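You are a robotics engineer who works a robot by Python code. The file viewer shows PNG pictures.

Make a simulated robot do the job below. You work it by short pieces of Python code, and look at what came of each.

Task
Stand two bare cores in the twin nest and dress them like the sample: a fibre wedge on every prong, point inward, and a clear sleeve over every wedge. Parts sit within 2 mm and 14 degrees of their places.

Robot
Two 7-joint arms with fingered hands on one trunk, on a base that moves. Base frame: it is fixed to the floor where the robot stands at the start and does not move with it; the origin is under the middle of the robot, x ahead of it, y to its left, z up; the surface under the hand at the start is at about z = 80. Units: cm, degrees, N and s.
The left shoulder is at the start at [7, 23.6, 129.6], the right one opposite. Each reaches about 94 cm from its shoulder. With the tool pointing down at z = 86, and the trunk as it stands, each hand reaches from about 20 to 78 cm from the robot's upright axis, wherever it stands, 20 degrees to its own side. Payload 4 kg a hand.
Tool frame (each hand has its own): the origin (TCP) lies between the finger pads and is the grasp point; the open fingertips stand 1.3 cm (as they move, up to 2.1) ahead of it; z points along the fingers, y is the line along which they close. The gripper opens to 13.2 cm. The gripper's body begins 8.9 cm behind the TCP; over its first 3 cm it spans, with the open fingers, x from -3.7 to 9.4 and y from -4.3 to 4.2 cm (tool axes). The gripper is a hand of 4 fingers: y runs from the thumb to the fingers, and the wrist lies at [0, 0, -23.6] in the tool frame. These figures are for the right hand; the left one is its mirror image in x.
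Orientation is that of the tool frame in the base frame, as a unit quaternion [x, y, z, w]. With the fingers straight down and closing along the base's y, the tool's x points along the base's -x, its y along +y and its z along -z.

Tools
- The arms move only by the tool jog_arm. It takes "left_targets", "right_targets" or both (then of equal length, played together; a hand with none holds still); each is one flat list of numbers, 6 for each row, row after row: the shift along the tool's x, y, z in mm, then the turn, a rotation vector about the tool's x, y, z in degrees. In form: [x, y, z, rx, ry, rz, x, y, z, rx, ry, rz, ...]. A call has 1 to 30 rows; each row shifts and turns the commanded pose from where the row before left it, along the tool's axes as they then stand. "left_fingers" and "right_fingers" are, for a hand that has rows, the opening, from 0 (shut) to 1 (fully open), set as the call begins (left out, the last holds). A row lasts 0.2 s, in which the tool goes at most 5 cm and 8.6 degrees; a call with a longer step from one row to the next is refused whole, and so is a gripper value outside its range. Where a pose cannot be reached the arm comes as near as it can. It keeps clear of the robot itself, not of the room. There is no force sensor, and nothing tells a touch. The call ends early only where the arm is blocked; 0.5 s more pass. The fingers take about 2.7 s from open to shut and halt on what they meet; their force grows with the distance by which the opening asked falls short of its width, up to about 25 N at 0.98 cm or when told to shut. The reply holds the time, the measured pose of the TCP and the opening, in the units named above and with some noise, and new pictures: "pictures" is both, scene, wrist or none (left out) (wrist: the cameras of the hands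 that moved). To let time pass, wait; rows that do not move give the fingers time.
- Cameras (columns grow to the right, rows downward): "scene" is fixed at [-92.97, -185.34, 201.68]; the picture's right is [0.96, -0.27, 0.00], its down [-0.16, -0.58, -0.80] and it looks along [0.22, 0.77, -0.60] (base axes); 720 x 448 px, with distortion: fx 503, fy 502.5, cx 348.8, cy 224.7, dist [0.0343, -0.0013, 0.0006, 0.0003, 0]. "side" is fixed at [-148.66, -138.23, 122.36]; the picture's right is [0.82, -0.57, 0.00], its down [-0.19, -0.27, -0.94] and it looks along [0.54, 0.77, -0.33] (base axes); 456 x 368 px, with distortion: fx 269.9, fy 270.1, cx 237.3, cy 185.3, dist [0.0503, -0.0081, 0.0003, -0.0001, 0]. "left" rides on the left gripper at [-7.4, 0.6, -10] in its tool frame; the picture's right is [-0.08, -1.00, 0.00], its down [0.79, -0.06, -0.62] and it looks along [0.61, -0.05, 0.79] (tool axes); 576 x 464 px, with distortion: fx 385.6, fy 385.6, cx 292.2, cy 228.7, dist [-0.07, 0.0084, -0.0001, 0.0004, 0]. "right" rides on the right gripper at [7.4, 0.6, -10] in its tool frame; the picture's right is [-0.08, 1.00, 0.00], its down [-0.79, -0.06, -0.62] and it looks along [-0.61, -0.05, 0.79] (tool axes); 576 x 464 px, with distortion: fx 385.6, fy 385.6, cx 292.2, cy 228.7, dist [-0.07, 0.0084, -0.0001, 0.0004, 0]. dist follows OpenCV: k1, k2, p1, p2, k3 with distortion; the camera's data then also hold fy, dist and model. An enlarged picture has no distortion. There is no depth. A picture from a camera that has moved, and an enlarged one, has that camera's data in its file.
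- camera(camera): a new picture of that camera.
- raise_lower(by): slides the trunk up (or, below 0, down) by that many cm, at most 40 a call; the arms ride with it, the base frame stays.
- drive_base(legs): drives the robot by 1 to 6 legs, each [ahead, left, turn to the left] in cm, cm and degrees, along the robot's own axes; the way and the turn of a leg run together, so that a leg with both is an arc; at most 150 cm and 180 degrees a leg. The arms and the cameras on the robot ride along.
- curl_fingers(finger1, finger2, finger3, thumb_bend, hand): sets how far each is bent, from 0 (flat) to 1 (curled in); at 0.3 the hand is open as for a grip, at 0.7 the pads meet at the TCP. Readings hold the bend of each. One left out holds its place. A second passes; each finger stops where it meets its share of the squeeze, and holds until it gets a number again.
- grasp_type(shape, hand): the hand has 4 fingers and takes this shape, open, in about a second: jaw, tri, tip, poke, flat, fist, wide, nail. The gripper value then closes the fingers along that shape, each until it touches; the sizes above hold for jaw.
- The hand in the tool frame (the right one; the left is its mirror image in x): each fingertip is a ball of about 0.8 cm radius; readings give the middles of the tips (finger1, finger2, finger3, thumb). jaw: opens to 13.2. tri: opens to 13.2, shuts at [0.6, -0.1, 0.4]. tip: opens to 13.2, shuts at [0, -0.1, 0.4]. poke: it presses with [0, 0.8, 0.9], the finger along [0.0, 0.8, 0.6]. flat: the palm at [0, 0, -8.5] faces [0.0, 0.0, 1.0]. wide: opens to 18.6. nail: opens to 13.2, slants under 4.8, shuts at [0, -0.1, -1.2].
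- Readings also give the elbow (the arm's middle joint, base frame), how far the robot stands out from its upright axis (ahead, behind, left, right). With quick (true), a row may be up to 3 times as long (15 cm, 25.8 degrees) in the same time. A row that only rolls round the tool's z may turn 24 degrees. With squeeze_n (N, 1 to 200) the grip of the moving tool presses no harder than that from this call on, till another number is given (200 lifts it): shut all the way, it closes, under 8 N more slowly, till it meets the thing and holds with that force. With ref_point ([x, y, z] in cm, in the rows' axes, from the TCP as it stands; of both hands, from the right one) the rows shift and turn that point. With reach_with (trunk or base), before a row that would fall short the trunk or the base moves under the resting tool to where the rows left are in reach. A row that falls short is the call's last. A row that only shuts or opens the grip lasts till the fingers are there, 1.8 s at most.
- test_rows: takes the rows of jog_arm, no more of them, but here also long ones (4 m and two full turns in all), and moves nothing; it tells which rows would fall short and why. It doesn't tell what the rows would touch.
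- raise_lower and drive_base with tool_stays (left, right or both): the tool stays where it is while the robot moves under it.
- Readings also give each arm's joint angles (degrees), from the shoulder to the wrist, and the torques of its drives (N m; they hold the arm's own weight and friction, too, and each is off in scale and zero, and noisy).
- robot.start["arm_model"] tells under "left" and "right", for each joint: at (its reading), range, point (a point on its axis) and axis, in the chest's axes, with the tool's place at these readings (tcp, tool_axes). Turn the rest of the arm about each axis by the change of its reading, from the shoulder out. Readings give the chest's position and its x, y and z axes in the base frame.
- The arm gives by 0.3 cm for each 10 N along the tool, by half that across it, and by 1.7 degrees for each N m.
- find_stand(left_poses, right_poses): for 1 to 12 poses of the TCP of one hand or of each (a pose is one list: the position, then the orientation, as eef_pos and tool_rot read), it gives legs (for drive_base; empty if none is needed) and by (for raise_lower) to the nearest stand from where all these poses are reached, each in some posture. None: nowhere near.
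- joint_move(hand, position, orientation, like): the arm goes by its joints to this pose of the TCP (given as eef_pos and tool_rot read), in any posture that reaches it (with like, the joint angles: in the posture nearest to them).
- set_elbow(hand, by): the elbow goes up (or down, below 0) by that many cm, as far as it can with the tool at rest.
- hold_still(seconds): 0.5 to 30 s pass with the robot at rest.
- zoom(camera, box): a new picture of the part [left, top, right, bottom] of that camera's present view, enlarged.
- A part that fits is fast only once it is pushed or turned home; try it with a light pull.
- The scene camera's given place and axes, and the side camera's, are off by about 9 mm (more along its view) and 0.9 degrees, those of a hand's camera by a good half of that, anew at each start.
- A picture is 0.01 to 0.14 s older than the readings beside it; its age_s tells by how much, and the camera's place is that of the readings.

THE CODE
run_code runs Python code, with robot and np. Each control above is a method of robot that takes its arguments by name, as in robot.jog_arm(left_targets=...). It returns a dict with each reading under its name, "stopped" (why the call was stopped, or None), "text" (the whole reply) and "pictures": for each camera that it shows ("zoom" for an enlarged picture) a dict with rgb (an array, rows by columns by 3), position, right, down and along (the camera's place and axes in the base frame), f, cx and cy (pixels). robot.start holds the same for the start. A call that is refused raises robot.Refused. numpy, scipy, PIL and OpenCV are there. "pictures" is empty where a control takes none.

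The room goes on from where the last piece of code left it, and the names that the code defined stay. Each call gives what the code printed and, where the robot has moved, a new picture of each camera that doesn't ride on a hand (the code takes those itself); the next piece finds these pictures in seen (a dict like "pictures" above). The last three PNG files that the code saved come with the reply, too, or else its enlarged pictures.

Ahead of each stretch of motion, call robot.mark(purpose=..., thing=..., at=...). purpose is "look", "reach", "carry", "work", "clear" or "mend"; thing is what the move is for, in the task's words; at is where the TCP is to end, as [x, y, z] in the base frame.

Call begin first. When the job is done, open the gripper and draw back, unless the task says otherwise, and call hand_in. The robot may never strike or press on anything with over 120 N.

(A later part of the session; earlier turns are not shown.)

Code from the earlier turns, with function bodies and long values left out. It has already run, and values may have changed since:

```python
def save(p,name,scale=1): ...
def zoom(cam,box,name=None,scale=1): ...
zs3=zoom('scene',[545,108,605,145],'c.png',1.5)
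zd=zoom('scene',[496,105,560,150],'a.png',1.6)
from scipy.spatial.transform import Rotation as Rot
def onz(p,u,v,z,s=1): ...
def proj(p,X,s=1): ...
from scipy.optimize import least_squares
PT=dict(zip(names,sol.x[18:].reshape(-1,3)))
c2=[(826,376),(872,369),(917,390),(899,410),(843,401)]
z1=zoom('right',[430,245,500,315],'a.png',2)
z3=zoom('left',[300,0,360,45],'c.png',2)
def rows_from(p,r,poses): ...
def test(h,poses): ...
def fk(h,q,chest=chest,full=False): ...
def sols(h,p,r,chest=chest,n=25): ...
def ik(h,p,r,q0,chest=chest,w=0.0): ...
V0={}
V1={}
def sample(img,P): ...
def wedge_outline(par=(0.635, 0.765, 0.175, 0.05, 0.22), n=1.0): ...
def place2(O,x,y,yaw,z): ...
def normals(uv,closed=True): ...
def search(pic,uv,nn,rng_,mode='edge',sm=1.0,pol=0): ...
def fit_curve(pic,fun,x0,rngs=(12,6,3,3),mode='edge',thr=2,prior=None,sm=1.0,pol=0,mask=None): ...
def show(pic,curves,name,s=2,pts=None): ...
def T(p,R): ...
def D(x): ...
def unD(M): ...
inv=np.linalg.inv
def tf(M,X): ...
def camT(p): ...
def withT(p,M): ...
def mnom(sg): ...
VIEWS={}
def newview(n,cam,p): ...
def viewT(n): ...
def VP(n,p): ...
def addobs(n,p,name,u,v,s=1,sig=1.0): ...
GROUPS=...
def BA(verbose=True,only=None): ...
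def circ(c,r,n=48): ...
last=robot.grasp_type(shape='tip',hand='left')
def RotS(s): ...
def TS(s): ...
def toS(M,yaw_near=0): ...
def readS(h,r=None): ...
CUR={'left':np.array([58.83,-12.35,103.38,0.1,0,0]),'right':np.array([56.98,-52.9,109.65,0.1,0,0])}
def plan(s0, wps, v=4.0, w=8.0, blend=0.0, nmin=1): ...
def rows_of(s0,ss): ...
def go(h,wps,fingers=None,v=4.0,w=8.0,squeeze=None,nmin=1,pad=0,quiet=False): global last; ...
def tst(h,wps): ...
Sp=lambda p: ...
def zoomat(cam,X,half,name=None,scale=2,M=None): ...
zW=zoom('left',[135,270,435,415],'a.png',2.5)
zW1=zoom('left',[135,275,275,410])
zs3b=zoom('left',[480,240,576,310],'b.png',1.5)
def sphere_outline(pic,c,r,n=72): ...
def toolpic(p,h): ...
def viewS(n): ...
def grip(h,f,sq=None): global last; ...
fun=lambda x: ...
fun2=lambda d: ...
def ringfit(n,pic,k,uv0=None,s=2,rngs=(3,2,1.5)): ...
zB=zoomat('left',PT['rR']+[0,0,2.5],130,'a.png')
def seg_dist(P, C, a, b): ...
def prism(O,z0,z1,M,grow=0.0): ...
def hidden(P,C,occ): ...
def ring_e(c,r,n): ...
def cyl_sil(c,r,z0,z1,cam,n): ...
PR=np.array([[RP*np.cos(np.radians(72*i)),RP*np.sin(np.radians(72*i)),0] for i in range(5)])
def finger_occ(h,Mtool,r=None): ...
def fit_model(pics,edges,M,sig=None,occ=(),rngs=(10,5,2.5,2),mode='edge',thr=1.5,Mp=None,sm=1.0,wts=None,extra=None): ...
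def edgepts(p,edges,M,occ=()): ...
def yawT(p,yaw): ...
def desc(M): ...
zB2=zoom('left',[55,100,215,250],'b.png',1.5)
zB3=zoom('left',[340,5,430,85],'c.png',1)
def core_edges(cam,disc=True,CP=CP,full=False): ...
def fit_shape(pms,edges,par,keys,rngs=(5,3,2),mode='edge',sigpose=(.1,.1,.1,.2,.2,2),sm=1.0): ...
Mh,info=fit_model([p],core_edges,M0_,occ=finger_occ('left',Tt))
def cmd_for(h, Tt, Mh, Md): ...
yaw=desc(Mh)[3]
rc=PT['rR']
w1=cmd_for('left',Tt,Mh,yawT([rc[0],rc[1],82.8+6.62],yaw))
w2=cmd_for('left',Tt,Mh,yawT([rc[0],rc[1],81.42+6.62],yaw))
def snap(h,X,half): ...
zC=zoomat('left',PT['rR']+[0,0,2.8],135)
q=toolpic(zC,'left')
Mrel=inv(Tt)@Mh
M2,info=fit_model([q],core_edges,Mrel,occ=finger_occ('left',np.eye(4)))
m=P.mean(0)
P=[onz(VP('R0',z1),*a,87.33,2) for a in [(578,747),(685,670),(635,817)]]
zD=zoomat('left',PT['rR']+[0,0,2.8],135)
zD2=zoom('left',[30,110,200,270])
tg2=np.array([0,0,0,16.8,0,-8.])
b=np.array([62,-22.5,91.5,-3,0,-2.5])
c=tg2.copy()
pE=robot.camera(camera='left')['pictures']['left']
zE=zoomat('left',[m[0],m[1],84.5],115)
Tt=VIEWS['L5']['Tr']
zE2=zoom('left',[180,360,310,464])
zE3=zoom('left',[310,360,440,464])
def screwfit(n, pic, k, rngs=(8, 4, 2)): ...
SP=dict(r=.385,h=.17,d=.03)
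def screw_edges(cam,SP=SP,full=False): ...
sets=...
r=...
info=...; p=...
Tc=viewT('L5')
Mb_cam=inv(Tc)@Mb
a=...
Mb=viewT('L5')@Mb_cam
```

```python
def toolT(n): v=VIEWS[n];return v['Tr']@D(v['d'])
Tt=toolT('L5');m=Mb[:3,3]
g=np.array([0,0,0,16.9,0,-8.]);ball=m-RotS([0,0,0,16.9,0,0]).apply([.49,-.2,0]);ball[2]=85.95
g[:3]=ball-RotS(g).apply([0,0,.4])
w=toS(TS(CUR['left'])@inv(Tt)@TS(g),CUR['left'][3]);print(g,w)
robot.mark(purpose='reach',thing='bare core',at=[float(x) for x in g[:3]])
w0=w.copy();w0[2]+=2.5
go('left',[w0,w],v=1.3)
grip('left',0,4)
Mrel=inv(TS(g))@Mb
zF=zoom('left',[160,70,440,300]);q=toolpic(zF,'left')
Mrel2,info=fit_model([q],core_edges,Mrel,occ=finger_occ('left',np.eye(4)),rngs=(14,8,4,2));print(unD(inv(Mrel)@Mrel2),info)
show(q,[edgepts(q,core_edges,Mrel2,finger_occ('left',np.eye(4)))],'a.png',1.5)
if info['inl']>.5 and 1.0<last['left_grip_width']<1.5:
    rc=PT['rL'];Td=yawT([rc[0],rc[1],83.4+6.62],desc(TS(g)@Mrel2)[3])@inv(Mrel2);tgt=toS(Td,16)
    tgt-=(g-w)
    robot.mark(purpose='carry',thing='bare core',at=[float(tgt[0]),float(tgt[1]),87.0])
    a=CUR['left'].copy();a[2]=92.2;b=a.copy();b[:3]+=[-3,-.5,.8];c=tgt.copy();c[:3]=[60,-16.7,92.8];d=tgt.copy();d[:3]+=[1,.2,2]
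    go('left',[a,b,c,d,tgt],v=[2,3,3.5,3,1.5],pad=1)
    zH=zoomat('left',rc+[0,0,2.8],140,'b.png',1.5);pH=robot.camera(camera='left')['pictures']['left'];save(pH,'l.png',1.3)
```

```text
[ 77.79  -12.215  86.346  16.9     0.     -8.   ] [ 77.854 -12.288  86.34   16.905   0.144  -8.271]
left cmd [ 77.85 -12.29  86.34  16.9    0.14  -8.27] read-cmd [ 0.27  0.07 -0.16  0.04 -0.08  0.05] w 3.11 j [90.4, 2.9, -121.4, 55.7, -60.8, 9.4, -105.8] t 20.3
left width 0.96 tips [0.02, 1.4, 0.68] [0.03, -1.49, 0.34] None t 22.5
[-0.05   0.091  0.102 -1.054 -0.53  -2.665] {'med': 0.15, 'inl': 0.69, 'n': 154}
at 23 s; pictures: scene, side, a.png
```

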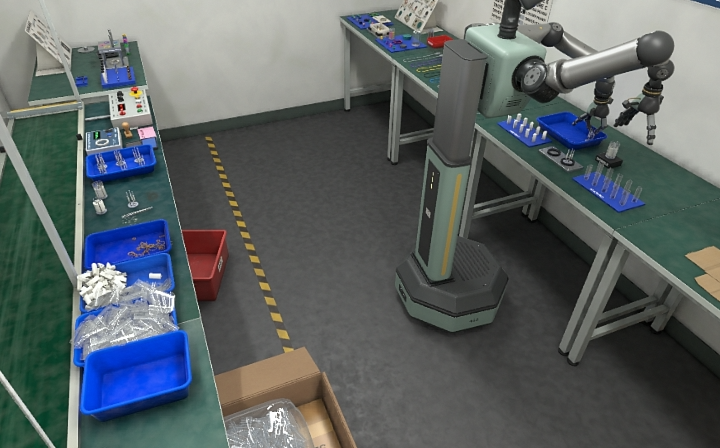

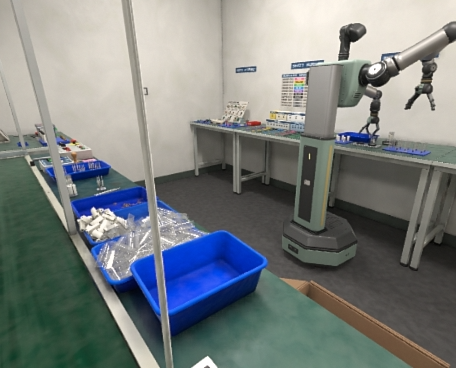

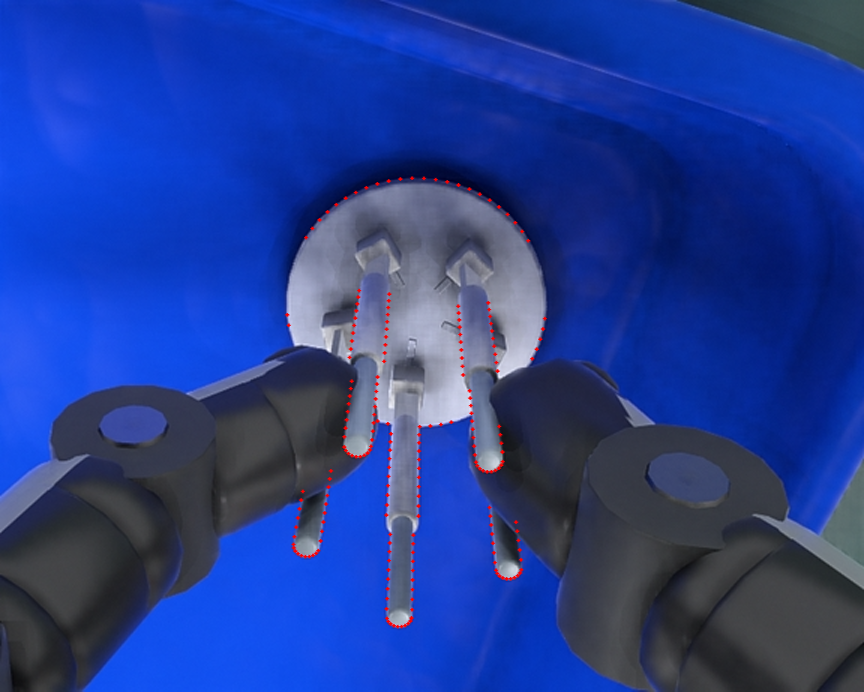

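```python
rc=PT['rL'];Td=yawT([rc[0],rc[1],83.4+6.62],desc(TS(g)@Mrel2)[3])@inv(Mrel2);tgt=toS(Td,16);print(tgt)
tgt-=(g-w)
robot.mark(purpose='carry',thing='bare core',at=[float(tgt[0]),float(tgt[1]),87.0])
a=CUR['left'].copy();a[2]=92.2;b=a.copy();b[:3]+=[-3,-.5,.8];c=tgt.copy();c[:3]=[60,-16.7,92.8];d=tgt.copy();d[:3]+=[1,.2,2]
go('left',[a,b,c,d,tgt],v=[2,3,3.5,3,1.5],pad=1)
print(last['left_fingertips'])
def ring_edges(cam):
    P,t=ring_e(np.zeros(3),RS['ro'],96);P2,t2=ring_e(np.zeros(3),RS['ri'],72)
    return np.vstack([P,P2]),np.vstack([t,t2])
RS=dict(ro=2.885,ri=2.159)
def nest_view(n,h,occ=(),dbg=None):
    """zoom on screws and rings, add them to view n, and solve its pose"""
    full=robot.camera(camera=h)['pictures'][h];newview(n,h,full);H,W_=full['rgb'].shape[:2];pics={}
    Tt=toolT(n);occ=list(occ)+hand_occ(h,Tt)
    for k in('rL','rR','s1','s2','s3','s4'):
        p=VP(n,full);X=PT[k]
        if (X-p['position'])@p['along']<3: continue
        uv=proj(p,X)[0];rr=(3.3 if k[0]=='r' else 1.6)*p['f']/((X-p['position'])@p['along'])*1.25
        mg=5 if k[0]=='s' else -.3*rr
        if not(mg<uv[0]<W_-mg and mg<uv[1]<H-mg): continue
        E=ring_edges if k[0]=='r' else screw_edges
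        P=tf(yawT(X,0),E(p['position']-X)[0])
        if hidden(P,p['position'],occ).mean()>.6: continue
        half=max(rr,48);hv=half*H/W_;u=np.clip(uv[0],half,W_-half);v=np.clip(uv[1],hv,H-hv)
        pics[k]=zoom(h,[round(u-half),round(v-hv),round(u+half),round(v+hv)])
    for rngs in((14,7,3,2),(3,2,1.5)):
        for k,z in pics.items():
            p=VP(n,z);E=ring_edges if k[0]=='r' else screw_edges
            try: M,info=fit_model([p],E,yawT(PT[k],0),sig=[1,1,1e-3,1e-3,1e-3,1e-3],rngs=rngs,occ=occ,thr=1)
            except Exception as e: continue
            if info['inl']>.35 and info['n']>12: addobs(n,z,k,*proj(p,M[:3,3])[0],1,.7 if k[0]=='s' else .4)
            else: VIEWS[n]['obs'].pop(k,None)
        r=solve_view(n)
    print(n,'marks',{k:round(float(x),1) for k,x in r.items()},'d',VIEWS[n]['d'].round(2))
    return pics
def solve_view(n):
    v=VIEWS[n];ks=[k for k in v['obs'] if k in PT]
    if not ks: return {}
    O=np.array([v['obs'][k] for k in ks]);X=[PT[k] for k in ks]
    def f(d):
        v['d']=d.copy();P=tf(inv(viewT(n)),X);return np.r_[((P[:,:2]/P[:,2:]-O[:,:2])/O[:,2:]).ravel(),d/np.array([.08,.08,.08,.1,.1,.1])]
    so=least_squares(f,v['d'],loss='soft_l1',f_scale=2);r=f(so.x)
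    return dict(zip(ks,np.linalg.norm(r[:-6].reshape(-1,2),axis=1)))
def hand_occ(h,Mtool,r=None):
    r=r or last;F=np.array(r[h+'_fingertips']);o=finger_occ(h,Mtool,r)
    for i,s in((1,1),(3,-1)): o.append(('cap',tf(Mtool,F[i]+[0,s*3.1,-3.6]),tf(Mtool,[0,s*3.5,-8]),1.25))
    for i in(0,2): o.append(('cap',tf(Mtool,F[i]),tf(Mtool,[F[i][0],3.3,-8]),1.15))
    return o
Tt=T(last['left_eef_pos'],Rot.from_quat(last['left_tool_rot']));Mh=Tt@Mrel2
nest_view('L6','left',occ=[prism(circ([0,0,0],2.05,24)[:,:2],-6.6,-6.3,Mh),prism(circ([0,0,0],1.3,12)[:,:2],-6.3,0,Mh)])
Tt=toolT('L6');zH=zoomat('left',rc+[0,0,2.8],140);p=VP('L6',zH)
Mh,info=fit_model([p],core_edges,Tt@Mrel2,occ=finger_occ('left',Tt),rngs=(14,8,4,2));print(desc(Mh),info,'disc',tf(Mh,[0,0,-6.6]),'ring',rc)
ps_=Sp(zoomat('scene',rc+[0,0,4],14))
show(p,[edgepts(p,core_edges,Mh,finger_occ('left',Tt)),circ(rc,2.885)],'a.png',1.5);show(ps_,[edgepts(ps_,core_edges,Mh),circ(rc,2.885)],'b.png',1.3);
```

```text
[ 54.689 -17.745  88.978  16.827  -1.114  -8.308]
left cmd [ 54.75 -17.82  88.97  16.83  -0.97  -8.58] read-cmd [-0.19  0.09 -0.05 -0.   -0.22  0.17] w 0.96 j [95.2, 7.8, -114.2, 108.6, -70.9, -9.6, -63.6] t 25.5
[[-2.31, 8.81, -0.1], [-0.01, 1.28, 0.47], [2.25, 8.82, -0.14], [0.03, -1.49, 0.34]]
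L6 marks {'rL': 0.3, 'rR': 0.6, 's4': 0.2} d [ 0.    0.01  0.04 -0.03 -0.01 -0.05]
[ 54.195 -18.003  89.974 -21.943   0.116   0.621] {'med': 0.21, 'inl': 0.65, 'n': 147} disc [ 54.182 -18.075  83.375] ring [ 54.314 -17.981  82.35 ]
at 26 s; pictures: scene, side, a.png, b.png
```

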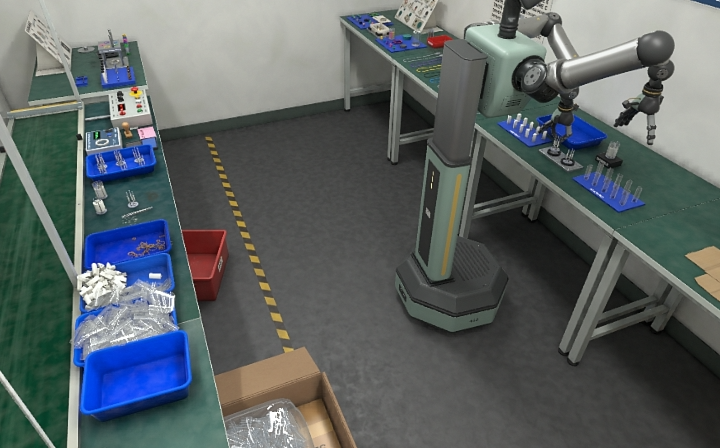

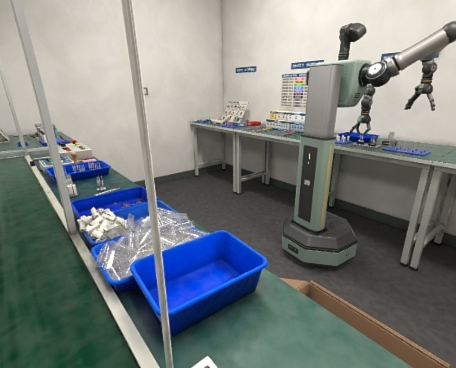

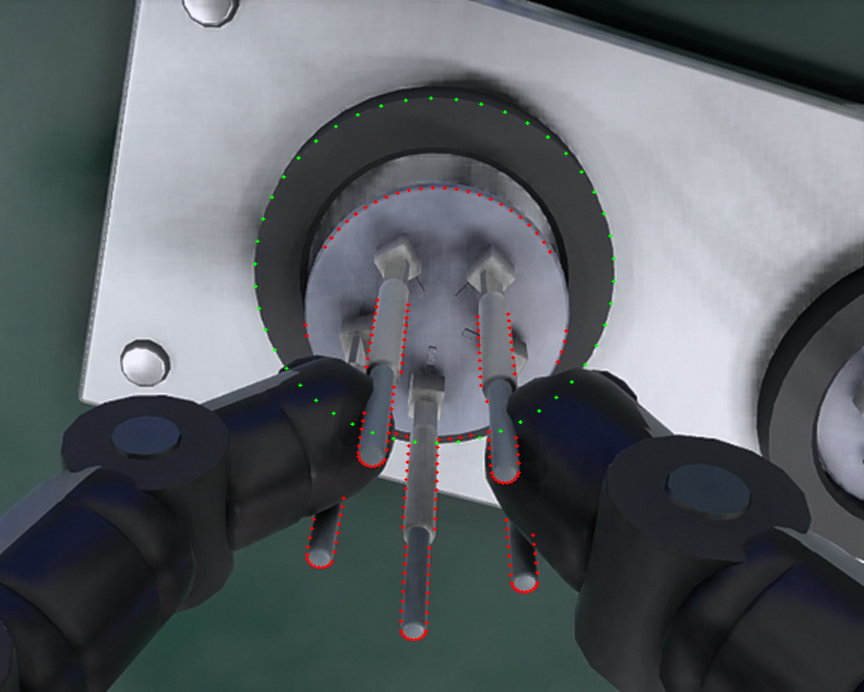

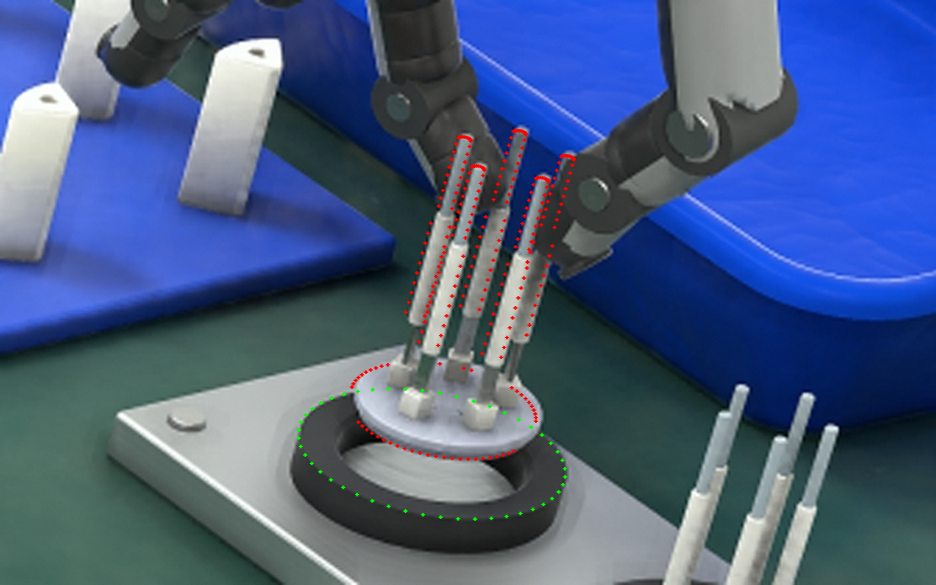

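```python
print(last['left_bend'])
yaw=desc(Mh)[3]
w1=cmd_for('left',Tt,Mh,yawT([rc[0],rc[1],82.75+6.62],yaw));w2=cmd_for('left',Tt,Mh,yawT([rc[0],rc[1],81.40+6.62],yaw))
robot.mark(purpose='carry',thing='bare core',at=[float(x) for x in w2[:3]])
go('left',[w1,w2],v=[.6,.5])
zC=zoomat('left',rc+[0,0,2.8],135)
q=toolpic(zC,'left');Mrel=inv(Tt)@Mh
ringocc=lambda c:[('cap',a,b,.4) for a,b in zip(circ(c-[0,0,.35],2.47,16),np.roll(circ(c-[0,0,.35],2.47,16),1,0))]
M2,info=fit_model([q],lambda c:core_edges(c,False),Mrel,occ=finger_occ('left',np.eye(4)));sl=unD(inv(Mrel)@M2);print('slip in hand',sl,info)
if abs(sl[2])<.15 and np.abs(sl[3:5]).max()<2:
    robot.mark(purpose='clear',thing='bare core',at=[float(w2[0]),float(w2[1]),90.5])
    grip('left',0.21);print(last['left_fingertips'],last['left_bend'])
    CORE={'L':yawT([rc[0],rc[1],88.0],yaw),'R':yawT([PT['rR'][0],PT['rR'][1],88.0],21.7)}
    coreocc=lambda M:[('cap',tf(M,c),tf(M,c+[0,0,-6.2]),.22) for c in PR]
    nest_view('L7','left',occ=coreocc(CORE['L'])+coreocc(CORE['R']));Tt=toolT('L7')
    zI=zoomat('left',rc+[0,0,3.2],135);p=VP('L7',zI)
    oc=finger_occ('left',Tt)+ringocc(rc)
    CORE['L'],info=fit_model([p],core_edges,CORE['L'],occ=oc);print(desc(CORE['L']),info)
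    show(p,[edgepts(p,core_edges,CORE['L'],oc)],'a.png',1.5)
    p=VP('L4',zD);oc=finger_occ('left',toolT('L4'))+ringocc(PT['rR'])
    CORE['R'],info=fit_model([p],core_edges,CORE['R'],occ=oc);print(desc(CORE['R']),info,PT['rR'])
    zoomat('scene',(rc+PT['rR'])/2+[0,0,3],18,'b.png',1.3)
```

```text
[0.17, 0.67, 0.17, 0.66]
left cmd [ 54.88 -17.79  87.02  16.8   -1.53  -8.87] read-cmd [-0.11  0.14  0.02 -0.06 -0.2   0.15] w 0.98 j [93.3, 6.8, -115.7, 106.3, -70.0, -11.1, -64.7] t 26.7
slip in hand [0.034 0.026 0.058 0.019 0.055 0.085] {'med': 0.22, 'inl': 0.77, 'n': 138}
left width 2.72 tips [-0.05, 2.23, 0.57] [0.0, -2.43, 0.34] None t 28.3
[[-2.31, 10.15, -1.12], [-0.05, 2.23, 0.57], [2.29, 10.11, -1.05], [0.0, -2.43, 0.34]] [0.03, 0.61, 0.03, 0.62]
L7 marks {'rL': 0.2, 'rR': 0.2} d [ 0.02  0.1   0.07 -0.01 -0.    0.05]
[ 54.294 -17.982  88.211 -20.992  -0.004  -0.01 ] {'med': 0.21, 'inl': 0.73, 'n': 203}
[ 55.202 -26.881  88.213  21.852   0.022   0.017] {'med': 0.18, 'inl': 0.72, 'n': 196} [ 55.196 -26.927  82.354]
at 28 s; pictures: scene, side, a.png, b.png
```

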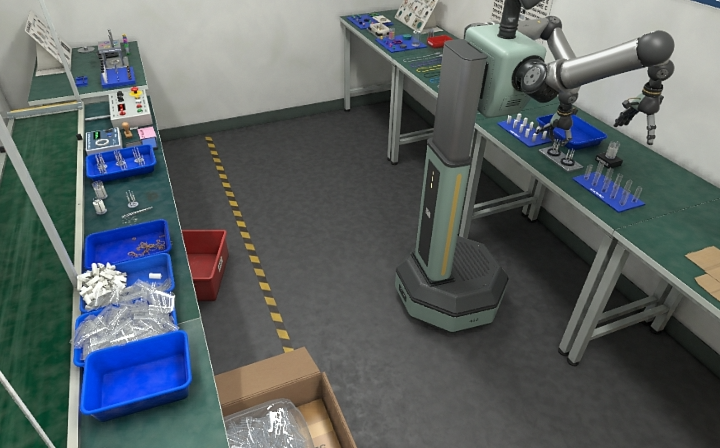

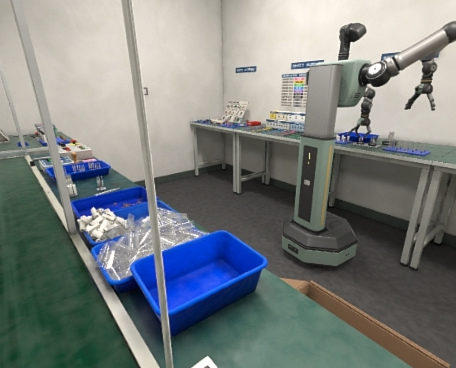

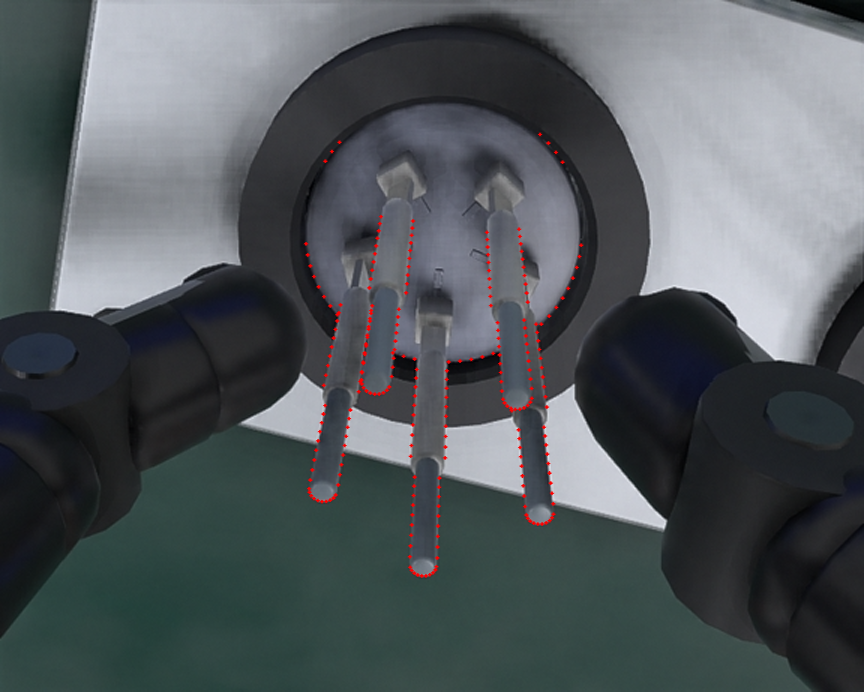

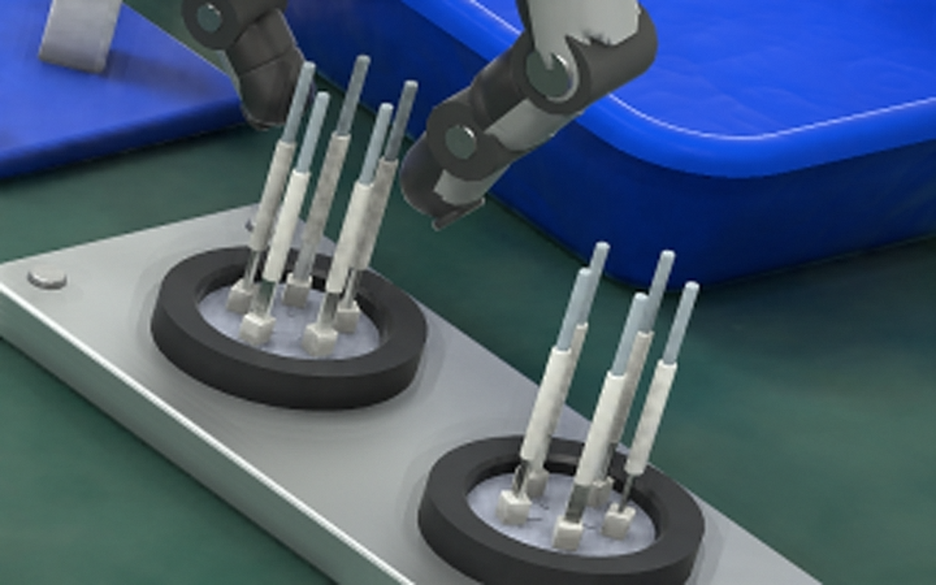

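```python
BA(False)
WP=dict(a=.627,pt=.78,off=.143,rc=.05,rp=.211,H=4.2,hr=.21,hp=.235,hw=.06,hx=0.0,dt=0.0)
def hole_outline(W):
    th=np.radians(np.linspace(-100,100,13));A=np.c_[W['hr']*np.cos(th),W['hr']*np.sin(th)];At=np.c_[-np.sin(th),np.cos(th)]
    e=np.array([-W['hp'],W['hw']]);k=np.linspace(.25,.85,4)[:,None];B=A[-1]+k*(e-A[-1]);Bt=np.tile(e-A[-1],(4,1))
    P=np.vstack([A[1:-1],B,B*[1,-1],[[-W['hp'],0]]]);t=np.vstack([At[1:-1],Bt,Bt*[1,-1],[[0,1]]])
    return P+[W['hx'],0],t
def wout(W): return wedge_outline((W['a'],W['pt'],W['off'],W['rc'],W['rp']))
def wedge_edges(cam,W=None,full=False,near=False):
    W=W or WP;O=wout(W);t=np.roll(O,-1,0)-np.roll(O,1,0);t/=np.linalg.norm(t,axis=1)[:,None];n=np.c_[t[:,1],-t[:,0]]
    d=cam[:2]-O;fac=(n*d).sum(1)/np.linalg.norm(d,axis=1);N=len(O);z=lambda A,v:np.c_[A,np.full(len(A),v)]
    ang=np.arctan2(d[:,0]*cam[1]-d[:,1]*cam[0],d@cam[:2]);Hh,ht=hole_outline(W);m=14
    P=[z(O,-W['dt']),z(O,-W['H']),z(Hh,0)];Tn=[z(t,0),z(t,0),z(ht,0)];k=[fac<-.03,fac>.05,np.ones(len(Hh),bool)]
    for i in(ang.argmin(),ang.argmax()):
        P.append(np.c_[np.tile(O[i],(m,1)),np.linspace(-.2,-W['H']+.2,m)]);Tn.append(np.tile([0,0,1.],(m,1)));k.append(np.ones(m,bool))
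    P,Tn,k=np.vstack(P),np.vstack(Tn),np.concatenate(k)
    return (P,Tn,k) if full else (P[k],Tn[k])
def wocc(M,g=-.02): return prism(wout(WP)[::2],-WP['H'],0,M,g)
def best_yaw(pics,edges,c,yaws,mode='edge',rg=3):
    sc=[]
    for y in yaws:
        M=yawT(c,y);s=0
        for p in pics:
            P,t=edges(tf(inv(M),p['position']));uv=proj(p,tf(M,P));tt=proj(p,tf(M,P+t*1e-3))-uv;tt/=np.linalg.norm(tt,axis=1)[:,None]
            s+=np.minimum(search(p,uv,np.c_[tt[:,1],-tt[:,0]],rg,mode)[1],12).mean()
        sc.append(s)
    return yaws[int(np.argmax(sc))]
WED={}
src={1:[('L0',V0['w1']),('L2',zW1)],2:[('L0',V0['w2']),('L2',zW1)],3:[('L0',V0['w3']),('L2',zW1)],4:[('L0',V0['w4']),('L2',zW)],5:[('L0',V0['w5']),('L1',V1['wa']),('L2',zW)],6:[],7:[('L2',zW1)],8:[('L1',V1['wb']),('L2',zW1)],9:[('L1',V1['wb']),('L2',zW)],10:[('L1',V1['wa']),('L2',zW)]}
for i in range(1,11):
    ps_=[VP(n,p) for n,p in src[i]]+[Sp(zd)];c=PT['w%d'%i]
    y=best_yaw(ps_,wedge_edges,c,np.arange(-180,180,4.))
    WED[i],info=fit_model(ps_,wedge_edges,yawT(c,y),sig=[.1,.1,.005,.05,.05,10],rngs=(4,3,2));print(i,desc(WED[i]),(WED[i][:3,3]-c).round(2),info)
p=Sp(zd);show(p,[edgepts(p,wedge_edges,WED[i]) for i in WED],'a.png',1.8)
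p=VP('L2',zW);show(p,[edgepts(p,wedge_edges,WED[i]) for i in WED],'b.png',2);
```

```text
1 [49.96  14.722 85.019 23.646 -0.001 -0.051] [-0.02 -0.01 -0.  ] {'med': 0.34, 'inl': 0.36, 'n': 144}
2 [50.451  9.732 85.024 26.517  0.026 -0.016] [-0.01 -0.03  0.  ] {'med': 0.2, 'inl': 0.41, 'n': 159}
3 [ 50.915   4.736  85.024 -79.223  -0.034  -0.021] [ 0.   -0.02  0.  ] {'med': 0.13, 'inl': 0.51, 'n': 188}
4 [  51.367   -0.205   85.016 -161.56    -0.036   -0.031] [-0.01  0.   -0.  ] {'med': 0.22, 'inl': 0.55, 'n': 198}
5 [ 51.866  -5.14   85.009 114.82    0.054   0.005] [-0.    0.02 -0.01] {'med': 0.22, 'inl': 0.61, 'n': 288}
6 [  55.873   15.261   85.021 -125.899    0.002    0.001] [-0.04 -0.02 -0.  ] {'med': 0.09, 'inl': 0.69, 'n': 82}
7 [  56.355   10.332   85.022 -122.55     0.007   -0.01 ] [-0.   -0.01  0.  ] {'med': 0.29, 'inl': 0.39, 'n': 102}
8 [ 56.859   5.384  85.019 112.505  -0.001  -0.009] [ 0.01 -0.   -0.  ] {'med': 0.24, 'inl': 0.42, 'n': 173}
9 [ 57.359   0.412  85.013 113.723   0.003   0.009] [-0.03  0.01 -0.01] {'med': 0.21, 'inl': 0.53, 'n': 201}
10 [57.843 -4.555 85.022 95.511  0.002  0.024] [-0.02  0.01  0.  ] {'med': 0.19, 'inl': 0.55, 'n': 199}
at 28 s; pictures: a.png, b.png
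```

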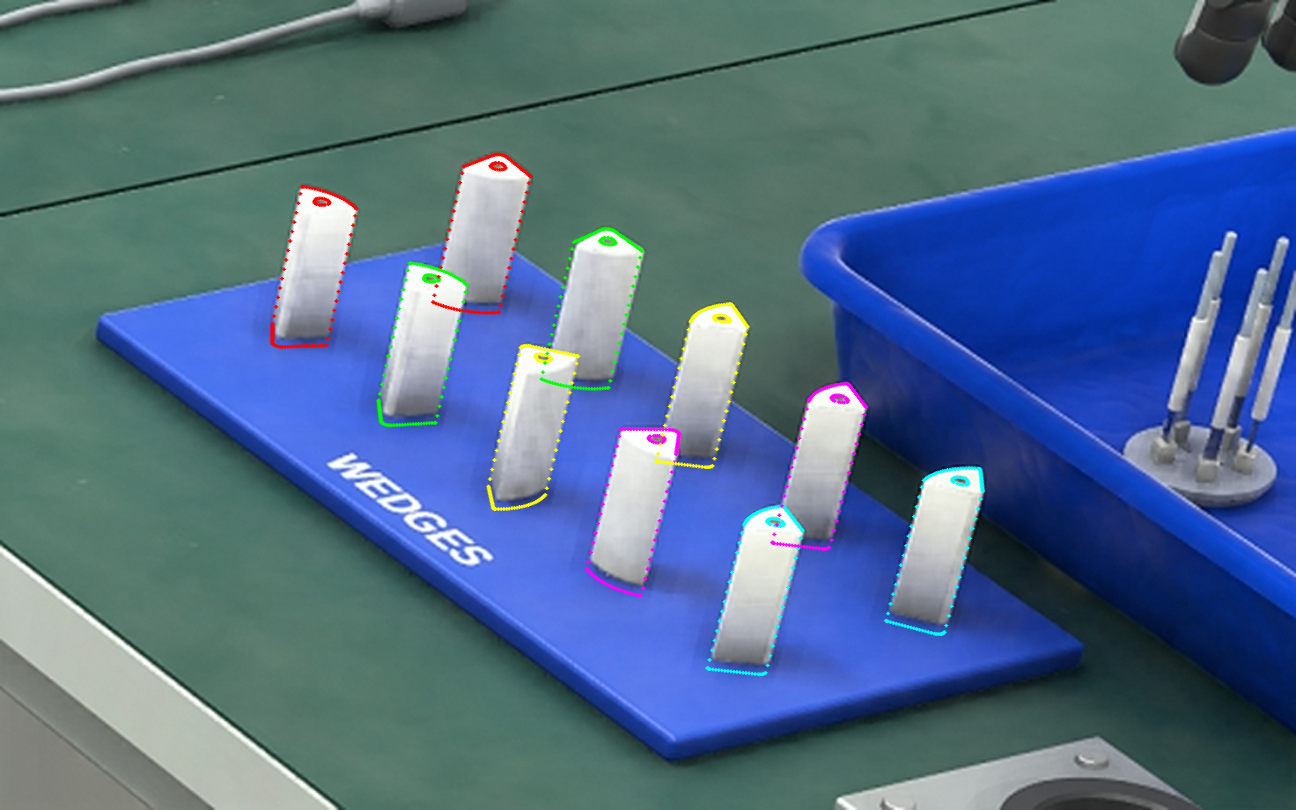

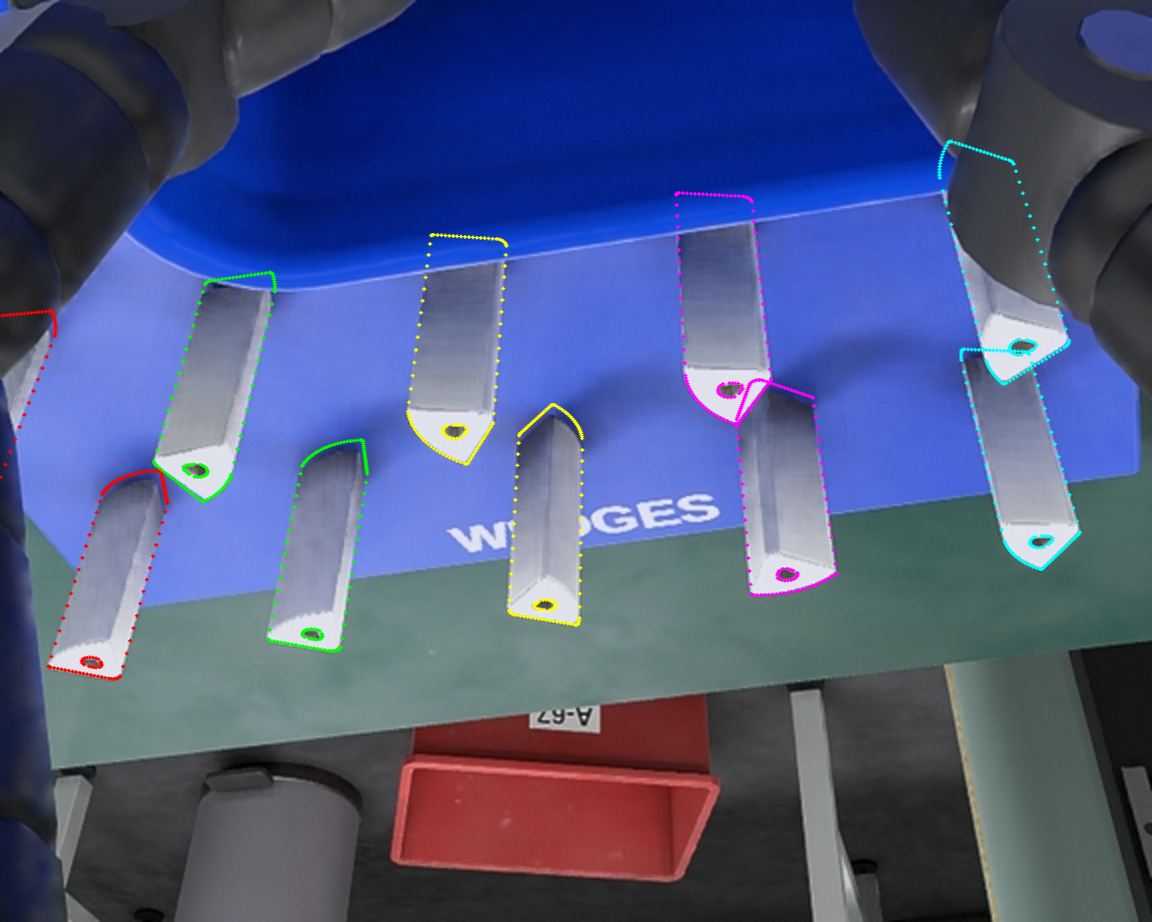

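```python
WP['H']=4.0
pms=[([VP(n,p) for n,p in src[i] if p is not zW],WED[i],[]) for i in(1,2,3,5,9,10)];pms[2][0].append(VP('L0',z3))
r=fit_shape(pms,lambda c,P:wedge_edges(c,P,True),WP,['a','pt','off','rc','rp','H','hr','hp','hw'],rngs=(4,3,2),sigpose=(.1,.1,.02,.02,.02,5));print(r);WP.update(r)
import random,math
def pick_ok(c,phi,others,ztcp,ztop,rad,tray=True):
    e=np.array([np.cos(np.radians(phi)),np.sin(np.radians(phi))]);l=np.array([-e[1],e[0]]);m=9
    for s in(-2.3,2.3):
        for y in(7.8,8.8,9.6,10.3):
            q=c[:2]+e*y+l*s
            for o in others: m=min(m,np.linalg.norm(q-o[:2])-rad-.85)
            if tray:
                if q[1]<12.5 and q[1]>-20: m=min(m,(61.2-.1*q[1])-q[0]-.85)
                else: m=min(m,np.hypot(max(60-q[0],0),q[1]-11.5)-.85) if q[1]>0 else m
            for k in'LR': m=min(m,np.linalg.norm(q-CORE[k][:2,3])-2.1-.85)
    return m
def slots(): return [(k,j,(desc(CORE[k])[3]+72*j)%360) for k in'RL' for j in range(5)]
def optimise(parts,slots_,phi0,lim_pick,lim_place,okf,iters=60000,seed=0,placeok=None):
    ids=list(parts);al={i:desc(parts[i])[3] for i in ids};random.seed(seed)
    clash={};free={}
    for i in ids:
        for md in(0,1):
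            ph=al[i]+180*md;free[i,md]=okf(parts[i][:3,3],ph,[])>.35
            clash[i,md]={j for j in ids if j!=i and okf(parts[i][:3,3],ph,[parts[j][:3,3]])<=.35}
    def cost(order,sl,md,out=False):
        c=0;ph=phi0;left=set(ids);res=[]
        for n,(i,s) in enumerate(zip(order,sl)):
            left.discard(i);m=md[i]
            if not free[i,m] or clash[i,m]&left: c+=200
            lo,hi=lim_pick(i);a=[x for x in((al[i]+180*m)%360+360*k for k in(-1,0,1)) if lo<=x<=hi]
            b=[x for x in((s[2]+180*m)%360+360*k for k in(-1,0,1)) if lim_place[0]<=x<=lim_place[1]]
            if not a or not b: c+=200;continue
            a=min(a,key=lambda x:abs(x-ph));b=min(b,key=lambda x:abs(x-a))
            c+=max(abs(a-ph)/8,7)+max(abs(b-a)/8,7)+(abs(a-ph)+abs(b-a))/60+(3 if n and s[0]!=sl[n-1][0] else 0)
            if placeok: c+=placeok(s,m,sl[:n])
            ph=b;res.append((i,m,s[0],s[1],round(a),round(b)))
        return res if out else c
    o=ids[:];sl=list(slots_);md={i:0 for i in ids};cur=cost(o,sl,md);best=(cur,o[:],sl[:],dict(md))
    for it in range(iters):
        Tm=25*(1-it/iters)**3+.1;o2,s2,m2=o[:],sl[:],dict(md);r=random.random();a,b=random.randrange(len(o)),random.randrange(len(o))
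        if r<.2: o2[a],o2[b]=o2[b],o2[a]
        elif r<.4: s2[a],s2[b]=s2[b],s2[a]
        elif r<.75: o2.insert(b,o2.pop(a));s2.insert(b,s2.pop(a))
        else: m2[o[a]]^=1
        c=cost(o2,s2,m2)
        if c<cur or random.random()<math.exp((cur-c)/Tm):
            o,sl,md,cur=o2,s2,m2,c
            if c<best[0]: best=(c,o[:],sl[:],dict(md))
    return best[0],cost(*best[1:],out=True)
okw=lambda c,ph,o:pick_ok(c,ph,o,0,0,1.0)
limw=lambda i:(lambda j:(j-160+90,j+160+90))(np.interp(WED[i][1,3],[-5,15],[95,133]))
for sd in range(3): print(optimise(WED,slots(),107,limw,(15,335),okw,seed=sd,iters=40000))
```

```text
med 0.1371234578794361 [[ 0.004 -0.044  0.028  0.01   0.039  1.481]
 [ 0.009 -0.002  0.013 -0.026  0.035 -0.249]
 [ 0.015 -0.006 -0.001 -0.01   0.002 -0.114]
 [ 0.014  0.004  0.002  0.018  0.138  0.273]
 [ 0.12   0.041 -0.198  0.009  0.005 -0.434]
 [ 0.015  0.008 -0.001 -0.004  0.001 -0.002]]
{'a': 0.6167, 'pt': 0.7798, 'off': 0.1396, 'rc': 0.0421, 'rp': 0.153, 'H': 3.9454, 'hr': 0.194, 'hp': 0.2646, 'hw': 0.0447}
(np.float64(166.695275), [(1, 1, 'L', 0, 204, 159), (3, 1, 'R', 4, 101, 130), (10, 0, 'R', 1, 96, 94), (5, 0, 'R', 2, 115, 166), (2, 1, 'R', 0, 207, 202), (4, 0, 'R', 3, 198, 238), (7, 0, 'L', 4, 237, 267), (6, 0, 'L', 3, 234, 195), (9, 0, 'L', 2, 114, 123), (8, 0, 'L', 1, 113, 51)])
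(np.float64(165.54243333333332), [(7, 1, 'R', 4, 57, 130), (1, 1, 'R', 0, 204, 202), (2, 1, 'L', 0, 207, 159), (9, 0, 'L', 2, 114, 123), (10, 0, 'L', 1, 96, 51), (3, 1, 'L', 4, 101, 87), (5, 0, 'L', 3, 115, 195), (6, 0, 'R', 3, 234, 238), (4, 0, 'R', 2, 198, 166), (8, 0, 'R', 1, 113, 94)])
(np.float64(167.25164166666667), [(1, 1, 'L', 0, 204, 159), (3, 1, 'R', 4, 101, 130), (5, 0, 'R', 2, 115, 166), (2, 1, 'R', 0, 207, 202), (4, 0, 'R', 3, 198, 238), (10, 1, 'R', 1, 276, 274), (7, 0, 'L', 4, 237, 267), (6, 0, 'L', 3, 234, 195), (9, 0, 'L', 2, 114, 123), (8, 0, 'L', 1, 113, 51)])
at 28 s; pictures: none, as the robot has not moved
```

```python
WP.update(rp=.19,a=.622,hr=.203,hp=.25,hw=.05,H=3.97)
OFF={'left':viewS('L7')-CUR['left']};print(OFF)
def wedge_grip_state(M,mode,phi_near,depth=.55,yc=-.12,roll=0):
    al=desc(M)[3];ph=al+180*mode;ph+=360*np.round((phi_near-ph)/360)
    mid=tf(M,[(WP['a']-WP['pt'])/2,0,-depth]);s=np.array([0,0,0,ph-90,roll,0.]);s[:3]=mid-RotS(s).apply([0,yc,.42]);return s
g=wedge_grip_state(WED[10],0,96);print(g)
hv=g-OFF['left']*[1,1,1,0,0,0];hv[2]+=2.2
a=CUR['left'].copy();a[2]=90.2;b=hv.copy();b[:3]+=[-.7,-3,2.5]
robot.mark(purpose='reach',thing='fibre wedge',at=[float(x) for x in g[:3]])
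go('left',[a,b,hv],v=[1.5,3.5,2],fingers=.19,pad=1)
print(last['left_fingertips'])
obsS=np.array([57,-48,104,90,0,0.])
ch=np.array(last['chest position'])
q,e=ik('right',obsS[:3],RotS(obsS),[105,40,-118,105,-66,5,-20],ch,.3);print(q,e)
q0=np.array(last['right_joint angles'])
for t in np.linspace(0,1,9):
    P,Q,pts=fk('right',q0+(q-q0)*t,ch,True);print(P.round(0),Q[:,2].round(2),pts[3].round(0))
zJ=zoomat('left',tf(WED[10],[0,0,-1.5]),75);newview('L8','left',zJ);p=VP('L8',zJ)
Mw,info=fit_model([p],wedge_edges,WED[10],sig=[1,1,.03,.05,.05,10],rngs=(20,10,5,2));print(desc(Mw),desc(WED[10]),info)
show(p,[edgepts(p,wedge_edges,Mw)],'a.png');save(robot.camera(camera='left')['pictures']['left'],'l.png',1.3)
```

```text
{'left': array([-0.192,  0.061,  0.074, -0.011, -0.168,  0.274])}
[57.839 -4.514 84.892  5.511  0.     0.   ]
left cmd [58.03 -4.57 87.02  5.51  0.    0.  ] read-cmd [-0.11  0.09  0.02 -0.24 -0.12  0.11] w 2.39 j [97.5, 29.6, -121.4, 108.0, -61.9, -2.0, -98.7] t 30.7
[[-2.35, 10.28, -1.21], [-0.02, 2.02, 0.51], [2.36, 10.26, -1.19], [0.01, -2.18, 0.42]]
[ 126.896   51.134 -127.399  119.334  -72.819   15.812  -26.855] 0.002798920892430809
[ 57. -53. 110.] [ 0. -0. -1.] [ 33. -68. 148.]
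[ 54. -61. 111.] [ 0.07  0.05 -1.  ] [ 25. -73. 147.]
[ 52. -64. 108.] [ 0.12  0.17 -0.98] [ 20. -76. 142.]
[ 51. -62. 105.] [ 0.14  0.33 -0.93] [ 18. -77. 135.]
[ 52. -55. 102.] [ 0.11  0.45 -0.88] [ 21. -78. 130.]
[ 53. -48. 101.] [ 0.04  0.51 -0.86] [ 26. -77. 127.]
[ 54. -44. 101.] [-0.04  0.45 -0.89] [ 32. -75. 129.]
[ 55. -43. 101.] [-0.06  0.27 -0.96] [ 37. -72. 134.]
[ 57. -48. 104.] [-0.  0. -1.] [ 38. -69. 142.]
[57.918 -4.541 85.024 95.319  0.029  0.067] [57.843 -4.555 85.022 95.511  0.002  0.024] {'med': 0.27, 'inl': 0.5, 'n': 67}
at 31 s; pictures: scene, side, a.png, l.png
```

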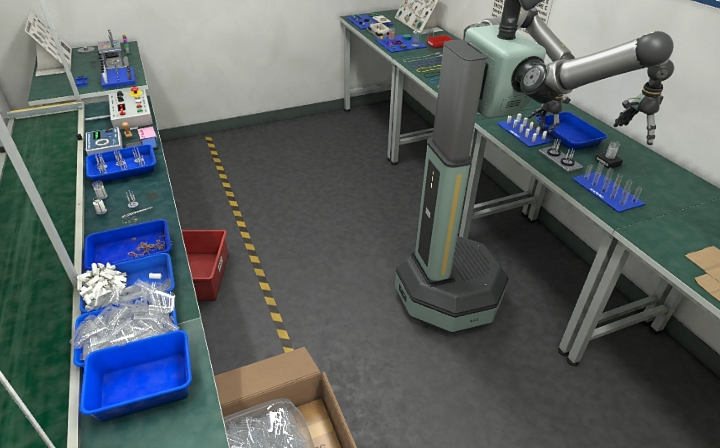

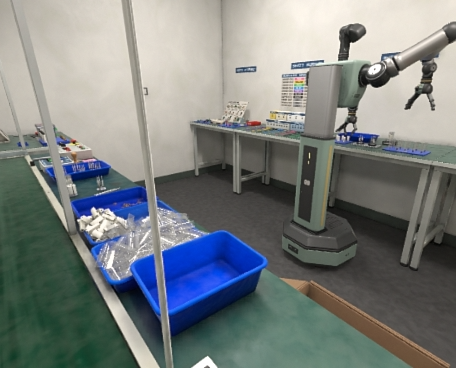

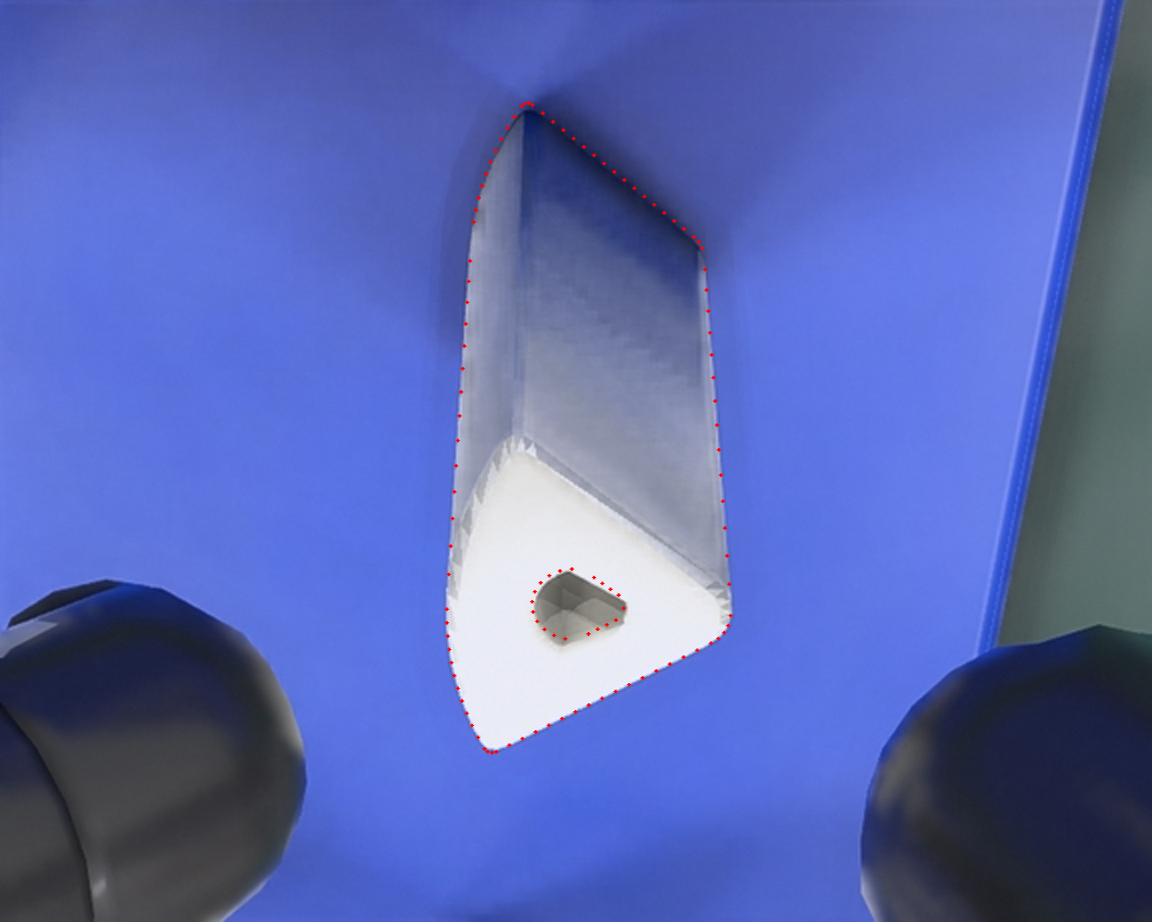

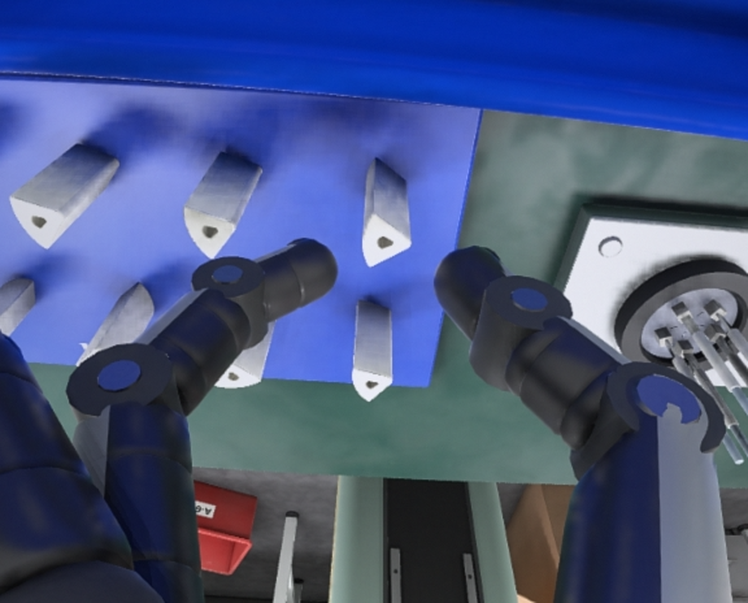

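```python
zs_={10:zJ}
for i in(9,8,5): zs_[i]=zoomat('left',tf(WED[i],[0,0,-1.8]),62)
pms=[]
for i,z in zs_.items():
    p=VP('L8',z);M,info=fit_model([p],wedge_edges,WED[i],sig=[1,1,.03,.05,.05,10],rngs=(14,7,3,2));pms.append(([p],M,[]));print(i,desc(M)-desc(WED[i]),info)
pms.append(([VP('L0',z3)],WED[3],[]))
WP['dt']=.03
r=fit_shape(pms,lambda c,P:wedge_edges(c,P,True),WP,['a','pt','off','rc','rp','H','hr','hp','hw','dt'],rngs=(5,3,2),sigpose=(.1,.1,.005,.01,.01,5));print(r);WP.update(r)
for i,z in zs_.items():
    p=VP('L8',z);M,info=fit_model([p],wedge_edges,WED[i],sig=[1,1,.01,.02,.02,10],rngs=(14,7,3,2));print(i,desc(M)-desc(WED[i]),info)
    addobs('L8',z,'w%d'%i,*proj(p,M[:3,3])[0],1,.6)
    if i==10: show(p,[edgepts(p,wedge_edges,M)],'a.png')
zs3c=zoomat('left',PT['s3'],48);print(screwfit('L8',zs3c,'s3',(14,7,3,2))[1])
BA(only=['L8'])
robot.mark(purpose='look',thing='twin nest',at=[57,-48,104])
last=robot.joint_move(hand='right',position=[57,-48,104],orientation=[float(x) for x in RotS(obsS).as_quat()],like=[float(x) for x in q])
print(last['text'])
CUR['right']=obsS.copy()
save(robot.camera(camera='right')['pictures']['right'],'r.png',1.5)
```

```text
10 [ 0.078  0.014  0.007 -0.186  0.032  0.036] {'med': 0.28, 'inl': 0.59, 'n': 75}
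9 [-0.008  0.038 -0.086 -0.431  0.072  0.001] {'med': 0.29, 'inl': 0.51, 'n': 67}
8 [-0.007  0.101 -0.119 -0.667  0.086 -0.01 ] {'med': 0.25, 'inl': 0.51, 'n': 64}
5 [-0.005  0.003 -0.05   1.077  0.033 -0.009] {'med': 0.26, 'inl': 0.52, 'n': 76}
med 0.1111555806535705 [[ 0.002  0.074 -0.076 -0.002  0.    -0.164]
 [ 0.035  0.009 -0.003  0.    -0.006 -0.264]
 [ 0.028  0.002  0.023 -0.022 -0.002 -0.229]
 [ 0.016  0.029  0.011  0.001  0.002 -0.893]
 [ 0.048 -0.069 -0.361 -0.138 -0.05   0.274]]
{'a': 0.625, 'pt': 0.8014, 'off': 0.1204, 'rc': 0.0759, 'rp': 0.2334, 'H': 3.9802, 'hr': 0.1881, 'hp': 0.2736, 'hw': 0.0572, 'dt': 0.0607}
10 [ 0.036  0.014 -0.02  -0.268  0.008 -0.001] {'med': 0.24, 'inl': 0.7, 'n': 87}
9 [ 0.02   0.044 -0.02  -0.919  0.003  0.003] {'med': 0.4, 'inl': 0.54, 'n': 66}
8 [ 0.015  0.087 -0.04  -1.324  0.01  -0.016] {'med': 0.32, 'inl': 0.63, 'n': 90}
5 [-0.017  0.008 -0.018  0.286  0.009  0.002] {'med': 0.13, 'inl': 0.78, 'n': 92}
{'med': 0.43, 'inl': 0.53, 'n': 21}
scene [ 0.209  0.469  0.049 -1.605  0.37   0.33 ]
left [ 0.039  0.007 -0.228  0.049 -0.19  -0.147]
right [-0.191  0.228 -0.953  0.18  -0.071 -0.39 ]
L8 [ 0.04  -0.02   0.03  -0.024  0.005 -0.033] rms 0.06 []
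clock: 37.8
left_eef_pos: [58.02, -4.46, 86.93]
left_tool_rot: [-0.046, 0.999, 0.001, -0.001]
left_grip_width: 2.39
left_shape: tip
left_bend: [0.01, 0.63, 0.01, 0.63]
left_fingertips: [[-2.35, 10.28, -1.21], [-0.02, 2.02, 0.51], [2.36, 10.26, -1.19], [0.01, -2.18, 0.42]]
left_joint angles: [97.2, 29.7, -120.9, 108.1, -62.3, -2.2, -98.6]
left_joint torques: [18.84, 0.3, 5.18, 0.41, 0.03, -0.32, 0.2]
left_elbow: [49.68, 19.26, 131.9]
right_eef_pos: [56.91, -48.05, 103.9]
right_tool_rot: [0.707, -0.707, -0.003, 0.001]
right_grip_width: 13.18
right_shape: jaw
right_bend: [0.3, 0.3, 0.3, 0.3]
right_fingertips: [[2.29, 7.42, 0.53], [0.0, 7.42, 0.48], [-2.36, 7.4, 0.45], [0.01, -7.51, 0.41]]
right_joint angles: [129.5, 50.5, -130.4, 120.0, -70.9, 16.8, -26.2]
right_joint torques: [16.5, -5.49, 7.69, -1.94, 0.01, 0.11, -0.02]
right_elbow: [37.69, -68.08, 143.33]
trunk travel left (down, up): [-77.5, 16.5]
robot x, y, heading: [11.05, -19.4, -0.3]
stands out: [57.1, 28.8, 46.1, 57.0]
chest position: [11.6, -19.6, 129.5]
chest axes: [[1.0, 0.0019, -0.0035], [-0.0019, 1.0, 0.0005], [0.0035, -0.0005, 1.0]]
at 38 s; pictures: scene, side, a.png, r.png
```

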